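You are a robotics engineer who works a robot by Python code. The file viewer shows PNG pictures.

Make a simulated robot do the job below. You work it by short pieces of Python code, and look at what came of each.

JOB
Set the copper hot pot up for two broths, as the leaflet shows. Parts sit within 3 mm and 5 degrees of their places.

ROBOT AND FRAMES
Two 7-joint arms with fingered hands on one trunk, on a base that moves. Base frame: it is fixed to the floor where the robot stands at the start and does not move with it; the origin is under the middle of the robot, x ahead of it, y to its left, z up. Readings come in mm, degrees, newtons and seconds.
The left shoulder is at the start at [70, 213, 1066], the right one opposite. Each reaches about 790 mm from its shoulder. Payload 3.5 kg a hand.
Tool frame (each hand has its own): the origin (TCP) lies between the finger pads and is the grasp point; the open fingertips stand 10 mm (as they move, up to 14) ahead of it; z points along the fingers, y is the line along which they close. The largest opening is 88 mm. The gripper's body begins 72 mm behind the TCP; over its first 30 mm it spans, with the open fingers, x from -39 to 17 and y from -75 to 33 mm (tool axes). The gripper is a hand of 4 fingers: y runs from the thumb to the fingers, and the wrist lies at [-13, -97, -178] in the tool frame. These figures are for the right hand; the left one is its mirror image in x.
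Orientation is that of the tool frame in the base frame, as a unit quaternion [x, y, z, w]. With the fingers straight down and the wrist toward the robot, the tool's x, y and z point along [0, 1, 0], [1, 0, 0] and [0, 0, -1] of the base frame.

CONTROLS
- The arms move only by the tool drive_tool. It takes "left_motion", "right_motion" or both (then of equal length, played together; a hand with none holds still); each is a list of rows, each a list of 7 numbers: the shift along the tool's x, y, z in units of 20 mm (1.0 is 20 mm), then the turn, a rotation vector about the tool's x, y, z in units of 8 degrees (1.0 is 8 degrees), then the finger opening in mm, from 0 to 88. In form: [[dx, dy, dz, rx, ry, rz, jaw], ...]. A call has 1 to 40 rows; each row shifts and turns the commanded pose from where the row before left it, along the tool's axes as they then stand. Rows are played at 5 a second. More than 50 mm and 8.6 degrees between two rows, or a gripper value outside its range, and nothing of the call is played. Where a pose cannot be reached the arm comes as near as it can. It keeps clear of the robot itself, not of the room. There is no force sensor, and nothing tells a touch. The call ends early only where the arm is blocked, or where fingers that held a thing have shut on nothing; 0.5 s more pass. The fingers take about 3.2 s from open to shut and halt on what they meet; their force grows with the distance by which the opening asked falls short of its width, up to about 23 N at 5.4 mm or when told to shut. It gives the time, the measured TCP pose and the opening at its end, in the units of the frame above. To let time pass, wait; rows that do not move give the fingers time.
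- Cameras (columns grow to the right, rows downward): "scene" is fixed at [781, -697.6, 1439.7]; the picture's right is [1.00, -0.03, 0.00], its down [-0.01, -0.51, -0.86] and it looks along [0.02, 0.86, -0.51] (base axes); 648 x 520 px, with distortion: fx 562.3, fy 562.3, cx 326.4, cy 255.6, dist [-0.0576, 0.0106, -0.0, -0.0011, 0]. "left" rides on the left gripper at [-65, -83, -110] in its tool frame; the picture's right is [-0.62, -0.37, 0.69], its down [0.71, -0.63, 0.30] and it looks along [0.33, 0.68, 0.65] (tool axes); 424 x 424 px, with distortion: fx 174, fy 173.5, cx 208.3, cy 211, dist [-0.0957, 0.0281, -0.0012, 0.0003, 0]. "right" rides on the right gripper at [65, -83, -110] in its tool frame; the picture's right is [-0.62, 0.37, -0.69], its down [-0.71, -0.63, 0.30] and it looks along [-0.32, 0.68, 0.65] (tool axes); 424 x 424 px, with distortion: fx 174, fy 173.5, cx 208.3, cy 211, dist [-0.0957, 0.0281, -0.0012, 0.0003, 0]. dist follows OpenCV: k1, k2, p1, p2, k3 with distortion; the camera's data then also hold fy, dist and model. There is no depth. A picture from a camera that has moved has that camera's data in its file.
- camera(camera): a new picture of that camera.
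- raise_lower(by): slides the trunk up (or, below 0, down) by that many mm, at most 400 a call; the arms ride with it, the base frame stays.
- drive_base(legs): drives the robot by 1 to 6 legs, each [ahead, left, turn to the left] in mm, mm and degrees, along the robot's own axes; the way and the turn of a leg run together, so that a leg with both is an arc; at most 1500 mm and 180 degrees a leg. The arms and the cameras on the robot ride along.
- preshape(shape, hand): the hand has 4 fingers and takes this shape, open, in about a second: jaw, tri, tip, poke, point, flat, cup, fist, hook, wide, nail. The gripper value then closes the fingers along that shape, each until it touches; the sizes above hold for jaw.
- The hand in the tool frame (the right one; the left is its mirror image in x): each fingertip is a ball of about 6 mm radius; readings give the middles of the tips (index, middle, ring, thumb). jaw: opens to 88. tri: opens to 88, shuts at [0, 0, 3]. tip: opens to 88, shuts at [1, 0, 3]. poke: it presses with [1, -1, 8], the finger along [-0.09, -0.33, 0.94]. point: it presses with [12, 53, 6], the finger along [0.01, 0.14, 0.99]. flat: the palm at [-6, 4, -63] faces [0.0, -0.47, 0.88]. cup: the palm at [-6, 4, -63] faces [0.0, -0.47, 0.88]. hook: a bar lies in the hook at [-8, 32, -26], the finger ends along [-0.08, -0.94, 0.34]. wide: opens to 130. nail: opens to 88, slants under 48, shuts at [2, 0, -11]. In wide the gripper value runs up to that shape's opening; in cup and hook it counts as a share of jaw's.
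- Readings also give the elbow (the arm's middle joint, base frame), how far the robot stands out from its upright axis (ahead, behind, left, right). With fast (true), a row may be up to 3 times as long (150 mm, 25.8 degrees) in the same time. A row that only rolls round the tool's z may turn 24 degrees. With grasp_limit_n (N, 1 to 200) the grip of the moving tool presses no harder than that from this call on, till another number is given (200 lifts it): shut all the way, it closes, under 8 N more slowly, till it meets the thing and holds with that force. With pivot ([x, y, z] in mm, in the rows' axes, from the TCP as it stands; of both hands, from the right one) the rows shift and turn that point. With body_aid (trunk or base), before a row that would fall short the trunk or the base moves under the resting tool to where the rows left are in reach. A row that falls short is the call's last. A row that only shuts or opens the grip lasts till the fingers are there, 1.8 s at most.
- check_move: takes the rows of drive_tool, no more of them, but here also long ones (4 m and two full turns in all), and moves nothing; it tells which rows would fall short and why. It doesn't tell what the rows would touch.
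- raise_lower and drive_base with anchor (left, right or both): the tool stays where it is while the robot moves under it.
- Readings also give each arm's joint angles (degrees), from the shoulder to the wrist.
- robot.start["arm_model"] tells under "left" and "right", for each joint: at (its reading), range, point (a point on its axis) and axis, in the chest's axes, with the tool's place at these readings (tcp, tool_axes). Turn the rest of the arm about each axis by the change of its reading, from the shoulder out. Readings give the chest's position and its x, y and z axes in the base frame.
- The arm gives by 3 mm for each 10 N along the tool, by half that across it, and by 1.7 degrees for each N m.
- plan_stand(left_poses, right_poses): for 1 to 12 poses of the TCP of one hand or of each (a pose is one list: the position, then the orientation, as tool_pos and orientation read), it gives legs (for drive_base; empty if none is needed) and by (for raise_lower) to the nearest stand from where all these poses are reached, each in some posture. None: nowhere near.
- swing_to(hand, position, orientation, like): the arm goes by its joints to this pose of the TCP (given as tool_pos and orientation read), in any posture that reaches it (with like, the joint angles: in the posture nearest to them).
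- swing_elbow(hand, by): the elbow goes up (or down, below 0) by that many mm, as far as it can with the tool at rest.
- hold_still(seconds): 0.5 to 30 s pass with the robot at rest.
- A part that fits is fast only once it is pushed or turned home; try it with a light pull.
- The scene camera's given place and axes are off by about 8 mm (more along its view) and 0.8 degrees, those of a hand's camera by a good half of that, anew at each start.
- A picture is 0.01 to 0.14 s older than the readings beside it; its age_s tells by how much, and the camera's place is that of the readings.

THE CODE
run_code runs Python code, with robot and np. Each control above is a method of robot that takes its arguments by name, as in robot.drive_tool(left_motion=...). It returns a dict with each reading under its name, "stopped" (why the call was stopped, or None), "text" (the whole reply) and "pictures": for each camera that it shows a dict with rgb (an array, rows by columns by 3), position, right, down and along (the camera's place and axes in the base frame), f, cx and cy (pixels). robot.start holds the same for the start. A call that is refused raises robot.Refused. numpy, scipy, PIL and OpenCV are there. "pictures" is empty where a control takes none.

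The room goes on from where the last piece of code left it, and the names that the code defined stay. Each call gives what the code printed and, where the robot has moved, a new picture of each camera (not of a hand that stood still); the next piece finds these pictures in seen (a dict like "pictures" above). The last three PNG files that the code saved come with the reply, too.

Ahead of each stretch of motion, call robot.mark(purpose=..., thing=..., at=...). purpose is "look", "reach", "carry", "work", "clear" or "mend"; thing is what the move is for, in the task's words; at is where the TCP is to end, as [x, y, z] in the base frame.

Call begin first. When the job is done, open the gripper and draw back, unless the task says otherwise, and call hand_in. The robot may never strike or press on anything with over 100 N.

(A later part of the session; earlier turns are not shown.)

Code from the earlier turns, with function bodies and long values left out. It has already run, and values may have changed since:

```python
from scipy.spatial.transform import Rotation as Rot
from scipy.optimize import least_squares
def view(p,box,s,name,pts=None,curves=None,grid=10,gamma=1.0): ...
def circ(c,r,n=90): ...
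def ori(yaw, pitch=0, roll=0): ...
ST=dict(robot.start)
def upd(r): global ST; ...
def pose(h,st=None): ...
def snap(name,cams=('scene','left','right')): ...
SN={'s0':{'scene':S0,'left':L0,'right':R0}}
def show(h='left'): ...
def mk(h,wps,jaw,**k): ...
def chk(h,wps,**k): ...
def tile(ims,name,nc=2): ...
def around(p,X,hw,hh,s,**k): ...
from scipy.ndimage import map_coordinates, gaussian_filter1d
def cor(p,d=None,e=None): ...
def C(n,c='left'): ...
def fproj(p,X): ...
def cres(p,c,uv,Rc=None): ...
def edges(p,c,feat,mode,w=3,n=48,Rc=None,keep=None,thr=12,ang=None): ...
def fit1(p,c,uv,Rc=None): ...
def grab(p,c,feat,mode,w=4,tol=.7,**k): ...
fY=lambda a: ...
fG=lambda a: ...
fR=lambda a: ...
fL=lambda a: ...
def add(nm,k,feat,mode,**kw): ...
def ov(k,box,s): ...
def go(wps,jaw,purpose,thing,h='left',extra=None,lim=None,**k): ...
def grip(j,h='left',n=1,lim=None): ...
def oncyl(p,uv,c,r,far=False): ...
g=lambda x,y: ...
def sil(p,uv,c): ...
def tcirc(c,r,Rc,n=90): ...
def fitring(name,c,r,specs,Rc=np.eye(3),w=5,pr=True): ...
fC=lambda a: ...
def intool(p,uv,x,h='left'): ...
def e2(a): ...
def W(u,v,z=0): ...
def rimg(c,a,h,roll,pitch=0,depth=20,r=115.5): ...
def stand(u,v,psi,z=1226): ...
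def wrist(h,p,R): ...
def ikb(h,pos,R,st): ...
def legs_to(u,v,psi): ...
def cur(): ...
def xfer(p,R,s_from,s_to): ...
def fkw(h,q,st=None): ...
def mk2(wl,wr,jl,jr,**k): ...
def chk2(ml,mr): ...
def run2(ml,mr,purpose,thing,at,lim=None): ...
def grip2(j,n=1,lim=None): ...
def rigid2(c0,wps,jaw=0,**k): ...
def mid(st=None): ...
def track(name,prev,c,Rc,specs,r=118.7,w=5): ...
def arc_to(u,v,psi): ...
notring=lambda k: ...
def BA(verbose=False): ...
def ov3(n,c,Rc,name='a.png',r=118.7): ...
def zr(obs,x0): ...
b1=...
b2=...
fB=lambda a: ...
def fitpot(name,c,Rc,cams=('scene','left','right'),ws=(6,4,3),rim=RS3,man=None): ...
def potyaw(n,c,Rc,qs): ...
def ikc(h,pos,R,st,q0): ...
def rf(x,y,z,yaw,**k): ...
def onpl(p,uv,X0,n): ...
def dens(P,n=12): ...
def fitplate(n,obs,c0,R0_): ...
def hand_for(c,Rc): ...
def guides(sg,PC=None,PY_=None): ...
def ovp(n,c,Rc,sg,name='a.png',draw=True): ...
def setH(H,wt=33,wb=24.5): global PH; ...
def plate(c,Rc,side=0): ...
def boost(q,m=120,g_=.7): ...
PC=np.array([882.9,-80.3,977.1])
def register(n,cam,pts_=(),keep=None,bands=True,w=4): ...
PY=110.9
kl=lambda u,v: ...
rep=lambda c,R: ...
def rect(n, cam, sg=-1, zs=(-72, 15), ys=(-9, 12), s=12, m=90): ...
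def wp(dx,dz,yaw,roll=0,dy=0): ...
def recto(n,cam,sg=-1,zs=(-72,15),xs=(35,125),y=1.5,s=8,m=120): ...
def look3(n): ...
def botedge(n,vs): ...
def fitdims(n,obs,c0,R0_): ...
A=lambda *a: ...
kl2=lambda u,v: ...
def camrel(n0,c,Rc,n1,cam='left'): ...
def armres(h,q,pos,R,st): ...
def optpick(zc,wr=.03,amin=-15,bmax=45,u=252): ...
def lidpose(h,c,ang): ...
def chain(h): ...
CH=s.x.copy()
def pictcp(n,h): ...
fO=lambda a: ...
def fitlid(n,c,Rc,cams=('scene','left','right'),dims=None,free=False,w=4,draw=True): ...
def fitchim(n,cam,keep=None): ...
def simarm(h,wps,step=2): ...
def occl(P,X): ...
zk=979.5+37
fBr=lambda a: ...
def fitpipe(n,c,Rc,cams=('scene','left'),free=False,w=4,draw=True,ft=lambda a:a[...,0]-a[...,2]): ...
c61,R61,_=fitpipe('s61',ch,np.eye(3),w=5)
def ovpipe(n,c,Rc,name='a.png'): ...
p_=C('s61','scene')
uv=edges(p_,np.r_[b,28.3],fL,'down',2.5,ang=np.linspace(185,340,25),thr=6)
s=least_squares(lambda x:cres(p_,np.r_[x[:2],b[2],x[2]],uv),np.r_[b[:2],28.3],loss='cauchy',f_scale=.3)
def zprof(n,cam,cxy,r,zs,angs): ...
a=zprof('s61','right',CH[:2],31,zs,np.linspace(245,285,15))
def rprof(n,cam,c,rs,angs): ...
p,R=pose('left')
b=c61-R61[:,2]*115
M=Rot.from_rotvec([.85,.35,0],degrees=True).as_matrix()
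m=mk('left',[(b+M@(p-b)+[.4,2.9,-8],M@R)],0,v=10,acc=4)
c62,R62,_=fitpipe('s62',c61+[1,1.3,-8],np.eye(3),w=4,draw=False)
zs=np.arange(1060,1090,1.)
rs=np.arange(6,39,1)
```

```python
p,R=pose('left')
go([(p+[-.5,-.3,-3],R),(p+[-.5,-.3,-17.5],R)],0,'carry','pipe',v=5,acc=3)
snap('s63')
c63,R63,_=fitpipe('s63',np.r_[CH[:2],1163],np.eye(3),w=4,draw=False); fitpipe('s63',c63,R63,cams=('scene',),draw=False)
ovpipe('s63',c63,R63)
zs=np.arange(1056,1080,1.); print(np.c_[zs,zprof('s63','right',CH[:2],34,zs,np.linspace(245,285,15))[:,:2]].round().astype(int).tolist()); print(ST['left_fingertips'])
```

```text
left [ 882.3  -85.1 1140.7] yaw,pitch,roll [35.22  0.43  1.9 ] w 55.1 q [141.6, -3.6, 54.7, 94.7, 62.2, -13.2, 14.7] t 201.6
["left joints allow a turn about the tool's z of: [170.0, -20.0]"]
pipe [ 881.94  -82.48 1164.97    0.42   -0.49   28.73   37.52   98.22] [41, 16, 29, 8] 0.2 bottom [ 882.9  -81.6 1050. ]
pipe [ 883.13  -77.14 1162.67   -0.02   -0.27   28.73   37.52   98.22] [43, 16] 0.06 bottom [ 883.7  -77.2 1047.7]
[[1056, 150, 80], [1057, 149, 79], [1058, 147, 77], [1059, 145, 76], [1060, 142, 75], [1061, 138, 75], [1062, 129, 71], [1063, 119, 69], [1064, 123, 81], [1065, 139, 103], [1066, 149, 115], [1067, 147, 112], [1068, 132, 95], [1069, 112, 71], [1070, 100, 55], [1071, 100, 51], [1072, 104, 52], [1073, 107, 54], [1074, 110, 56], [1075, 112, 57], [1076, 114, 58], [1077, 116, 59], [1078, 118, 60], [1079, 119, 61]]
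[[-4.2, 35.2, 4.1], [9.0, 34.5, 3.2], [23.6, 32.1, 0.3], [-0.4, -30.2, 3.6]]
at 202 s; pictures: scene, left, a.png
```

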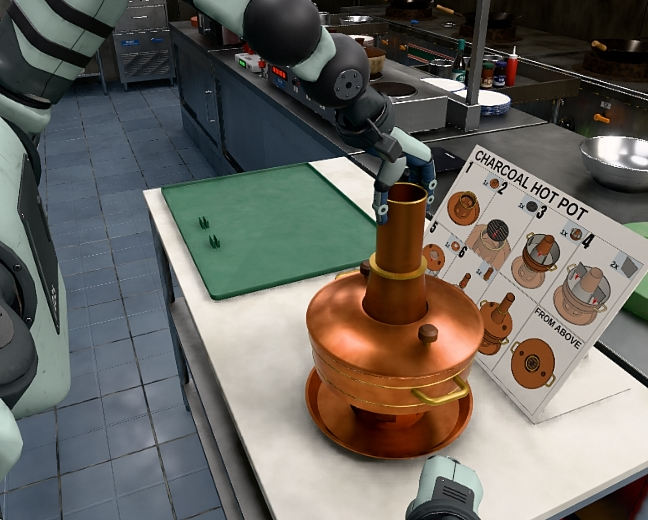

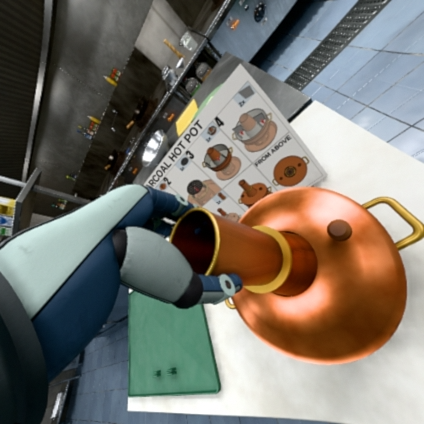

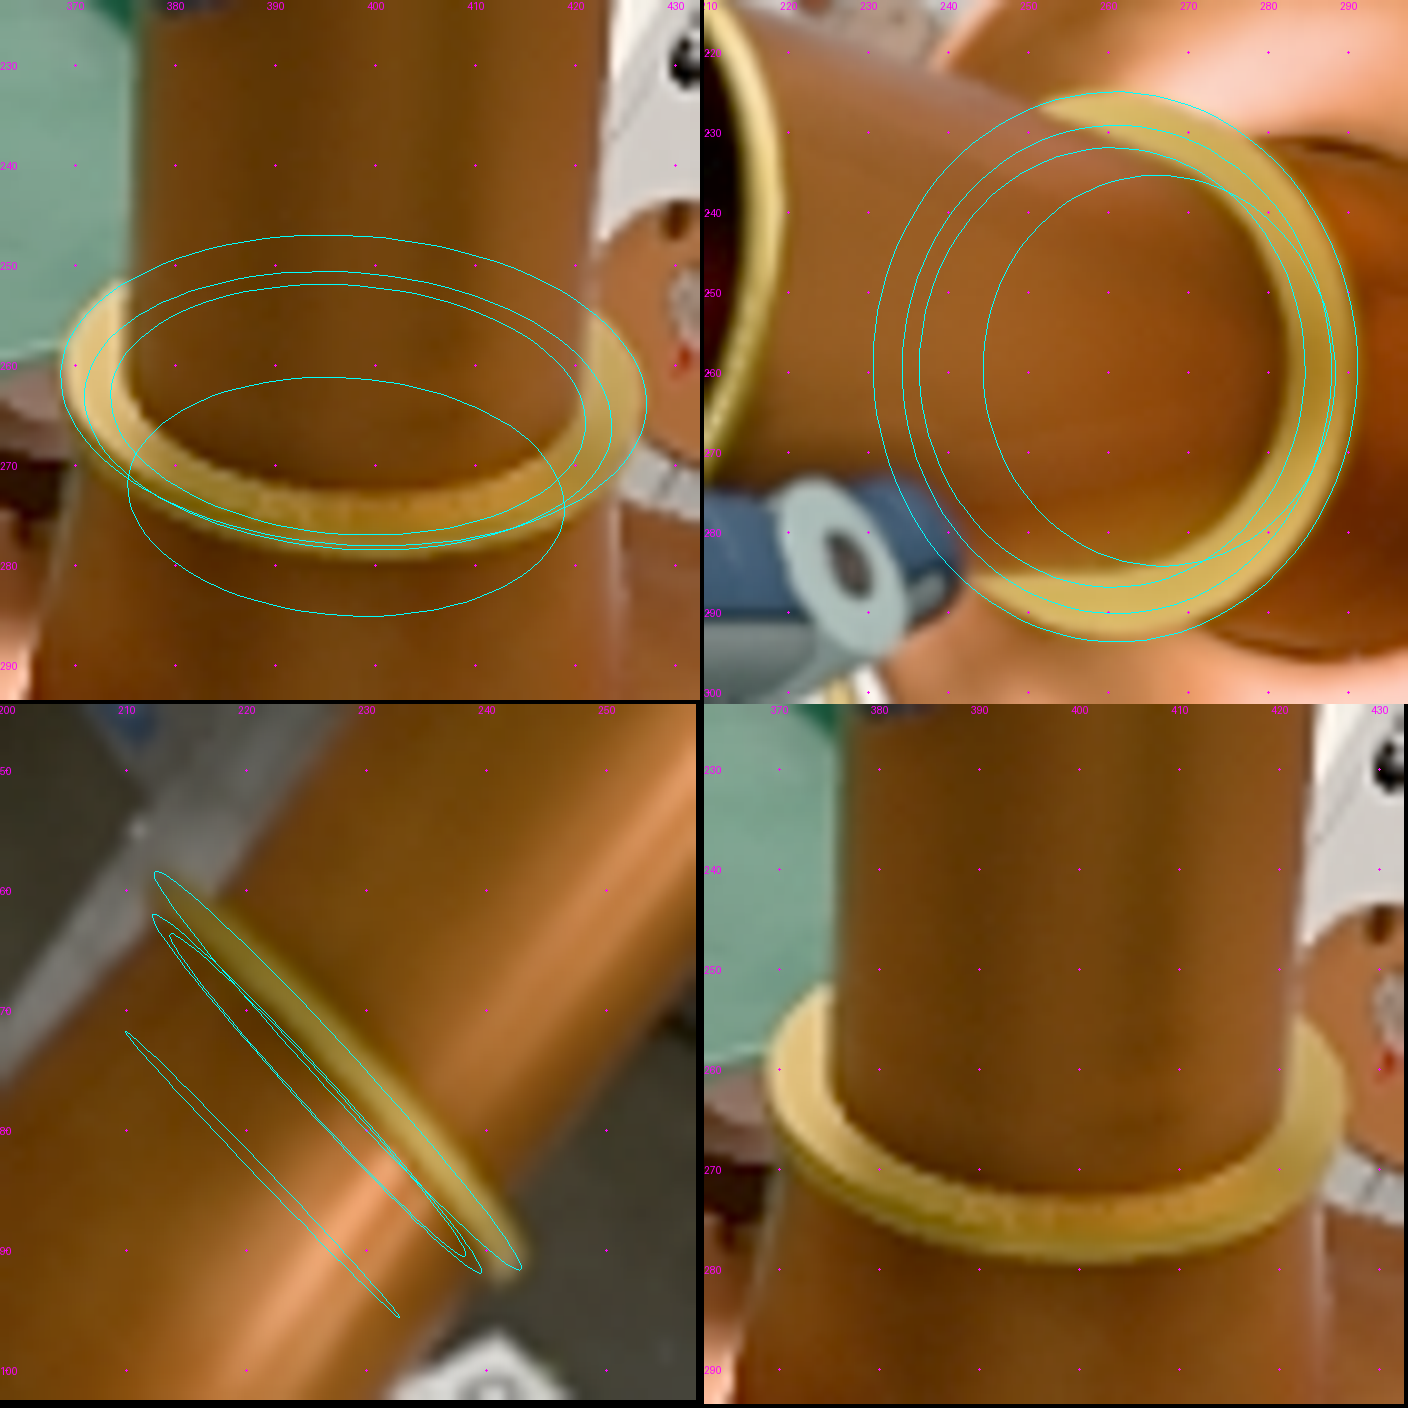

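```python
p,R=pose('left'); pe=W(715,-150,1110)
w_=[(p+[0,0,58],R),(W(755,-300,1190),ori(42)),(pe,ori(58))]
print(chk('left',w_))
robot.mark(purpose='clear',thing='pipe',at=[float(round(a,1)) for a in pe])
grip(84)
go(w_,84,'clear','pipe')
snap('s64')
c64,R64,_=fitpipe('s64',np.r_[CH[:2],1164],np.eye(3),cams=('scene',),w=4,draw=False)
fitlid('s64',np.r_[CH[:2],979.5],np.eye(3),draw=False)
cv=[circ(np.r_[CH[:2],1164],28.8),circ(np.r_[CH[:2],1065.5],37.5),circ(np.r_[PC[:2],979.5],121.1),circ(PC+[0,0,b1[0]],b1[1]),circ(PC+[0,0,b2[0]],b2[1])]+[circ(np.r_[PC[:2],zk-2]+sg*82*e2(PY),11.3) for sg in (-1,1)]
tile([view(C('s64','scene'),(285,165,505,470),3.3,None,curves=cv,grid=0),around(C('s64','left'),np.r_[PC[:2],1020],110,150,3.3,curves=cv,grid=0)],'a.png')
view(C('s64','right'),(90,0,310,220),4.5,'b.png',grid=0,gamma=.8)
```

```text
every row is in reach
left [ 882.5  -84.9 1140.4] yaw,pitch,roll [35.22  0.54  1.95] w 79.1 q [141.5, -3.6, 54.6, 94.6, 62.1, -13.1, 14.7] t 203.1
[[-5.7, 49.6, 2.3], [8.4, 47.8, 2.4], [23.8, 49.8, 0.7], [0.4, -48.6, 2.5]]
left [ 714.5  145.2 1110. ] yaw,pitch,roll [57.95 -0.11 -0.03] w 80.8 q [152.6, 37.1, 36.8, 127.3, 69.8, 2.4, 18.9] t 206.3
["left joints allow a turn about the tool's z of: [250.0, -180.0]"]
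pipe [ 883.37  -78.86 1162.73    0.45   -0.02   28.73   37.52   98.22] [52, 16] 0.06 bottom [ 883.4  -78.  1047.7]
lid [882.97 -79.97 978.75   0.66   0.1  121.1   44.2   19.12] [33, 14, 2, 5] 0.27
at 206 s; pictures: scene, left, a.png, b.png
```

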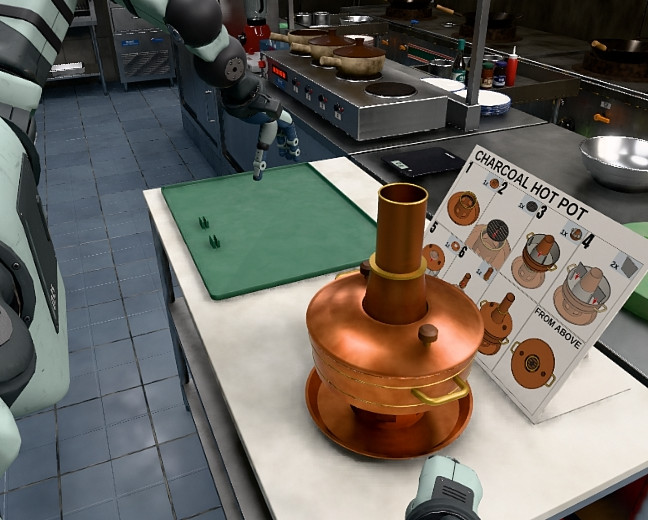

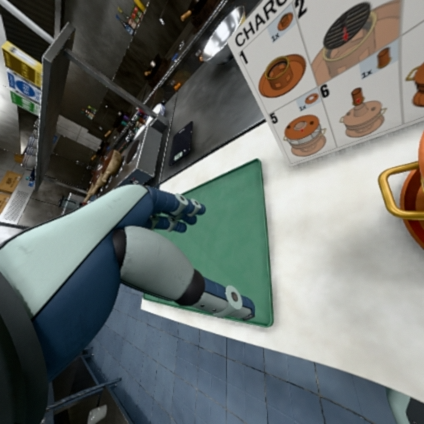

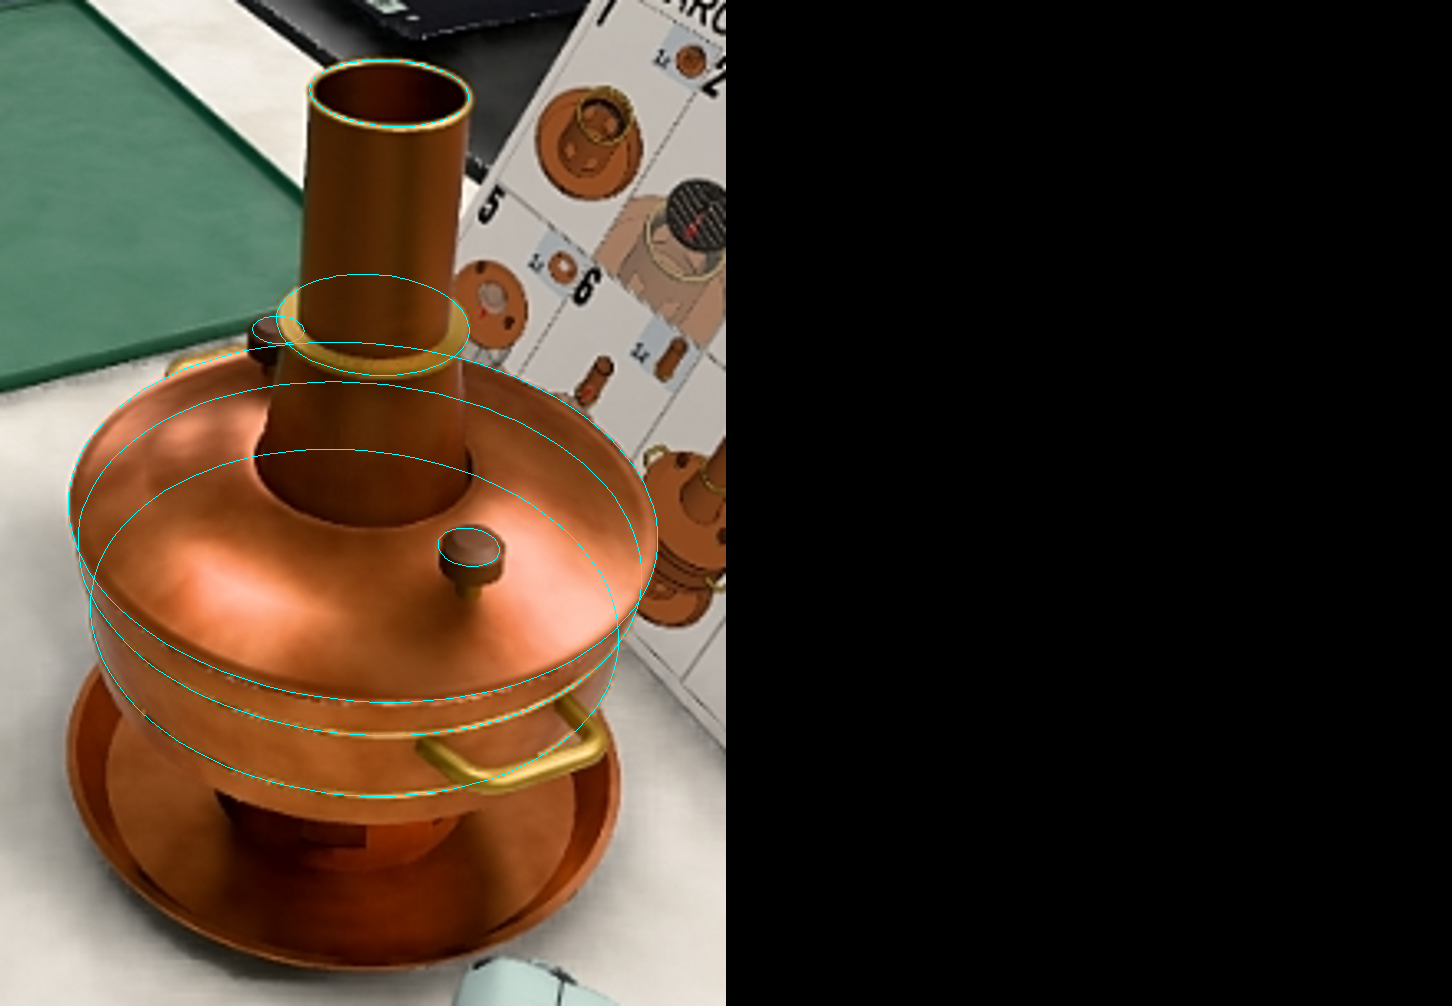

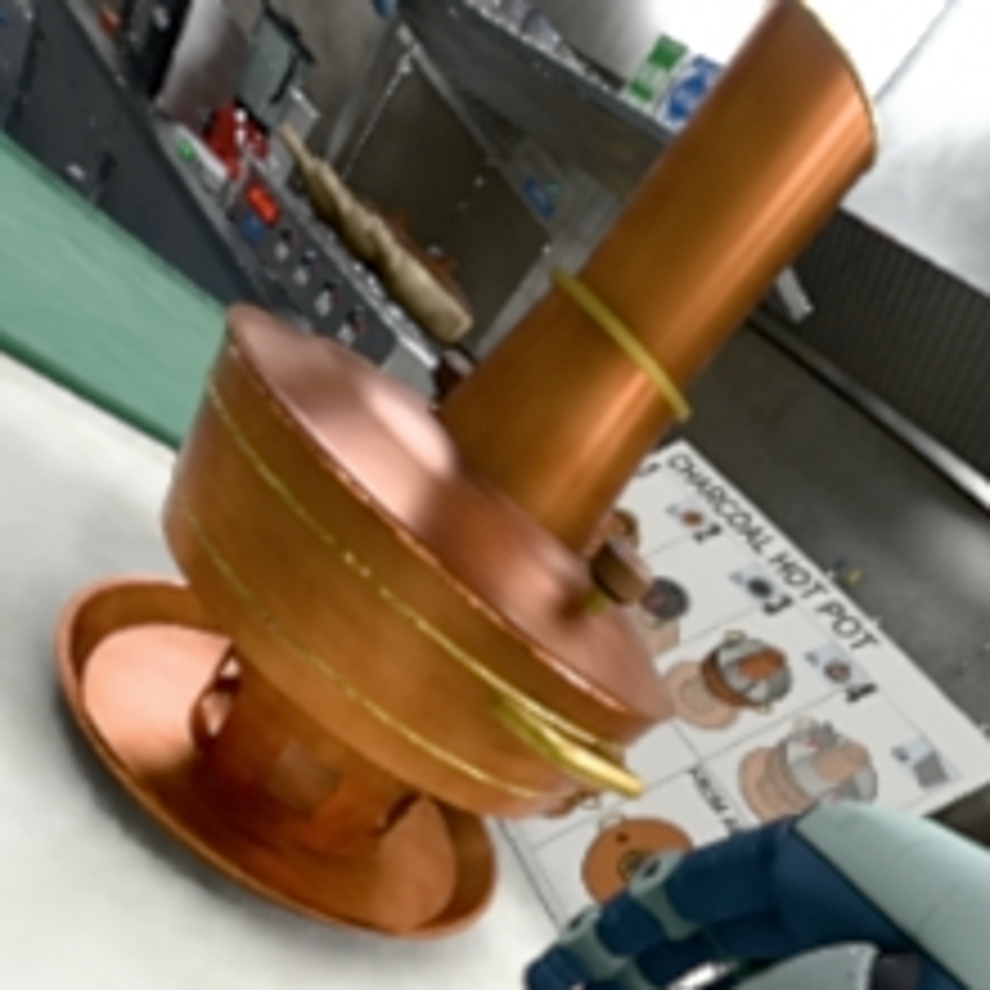

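Request:
hand_in()

```text
Handed in.
```

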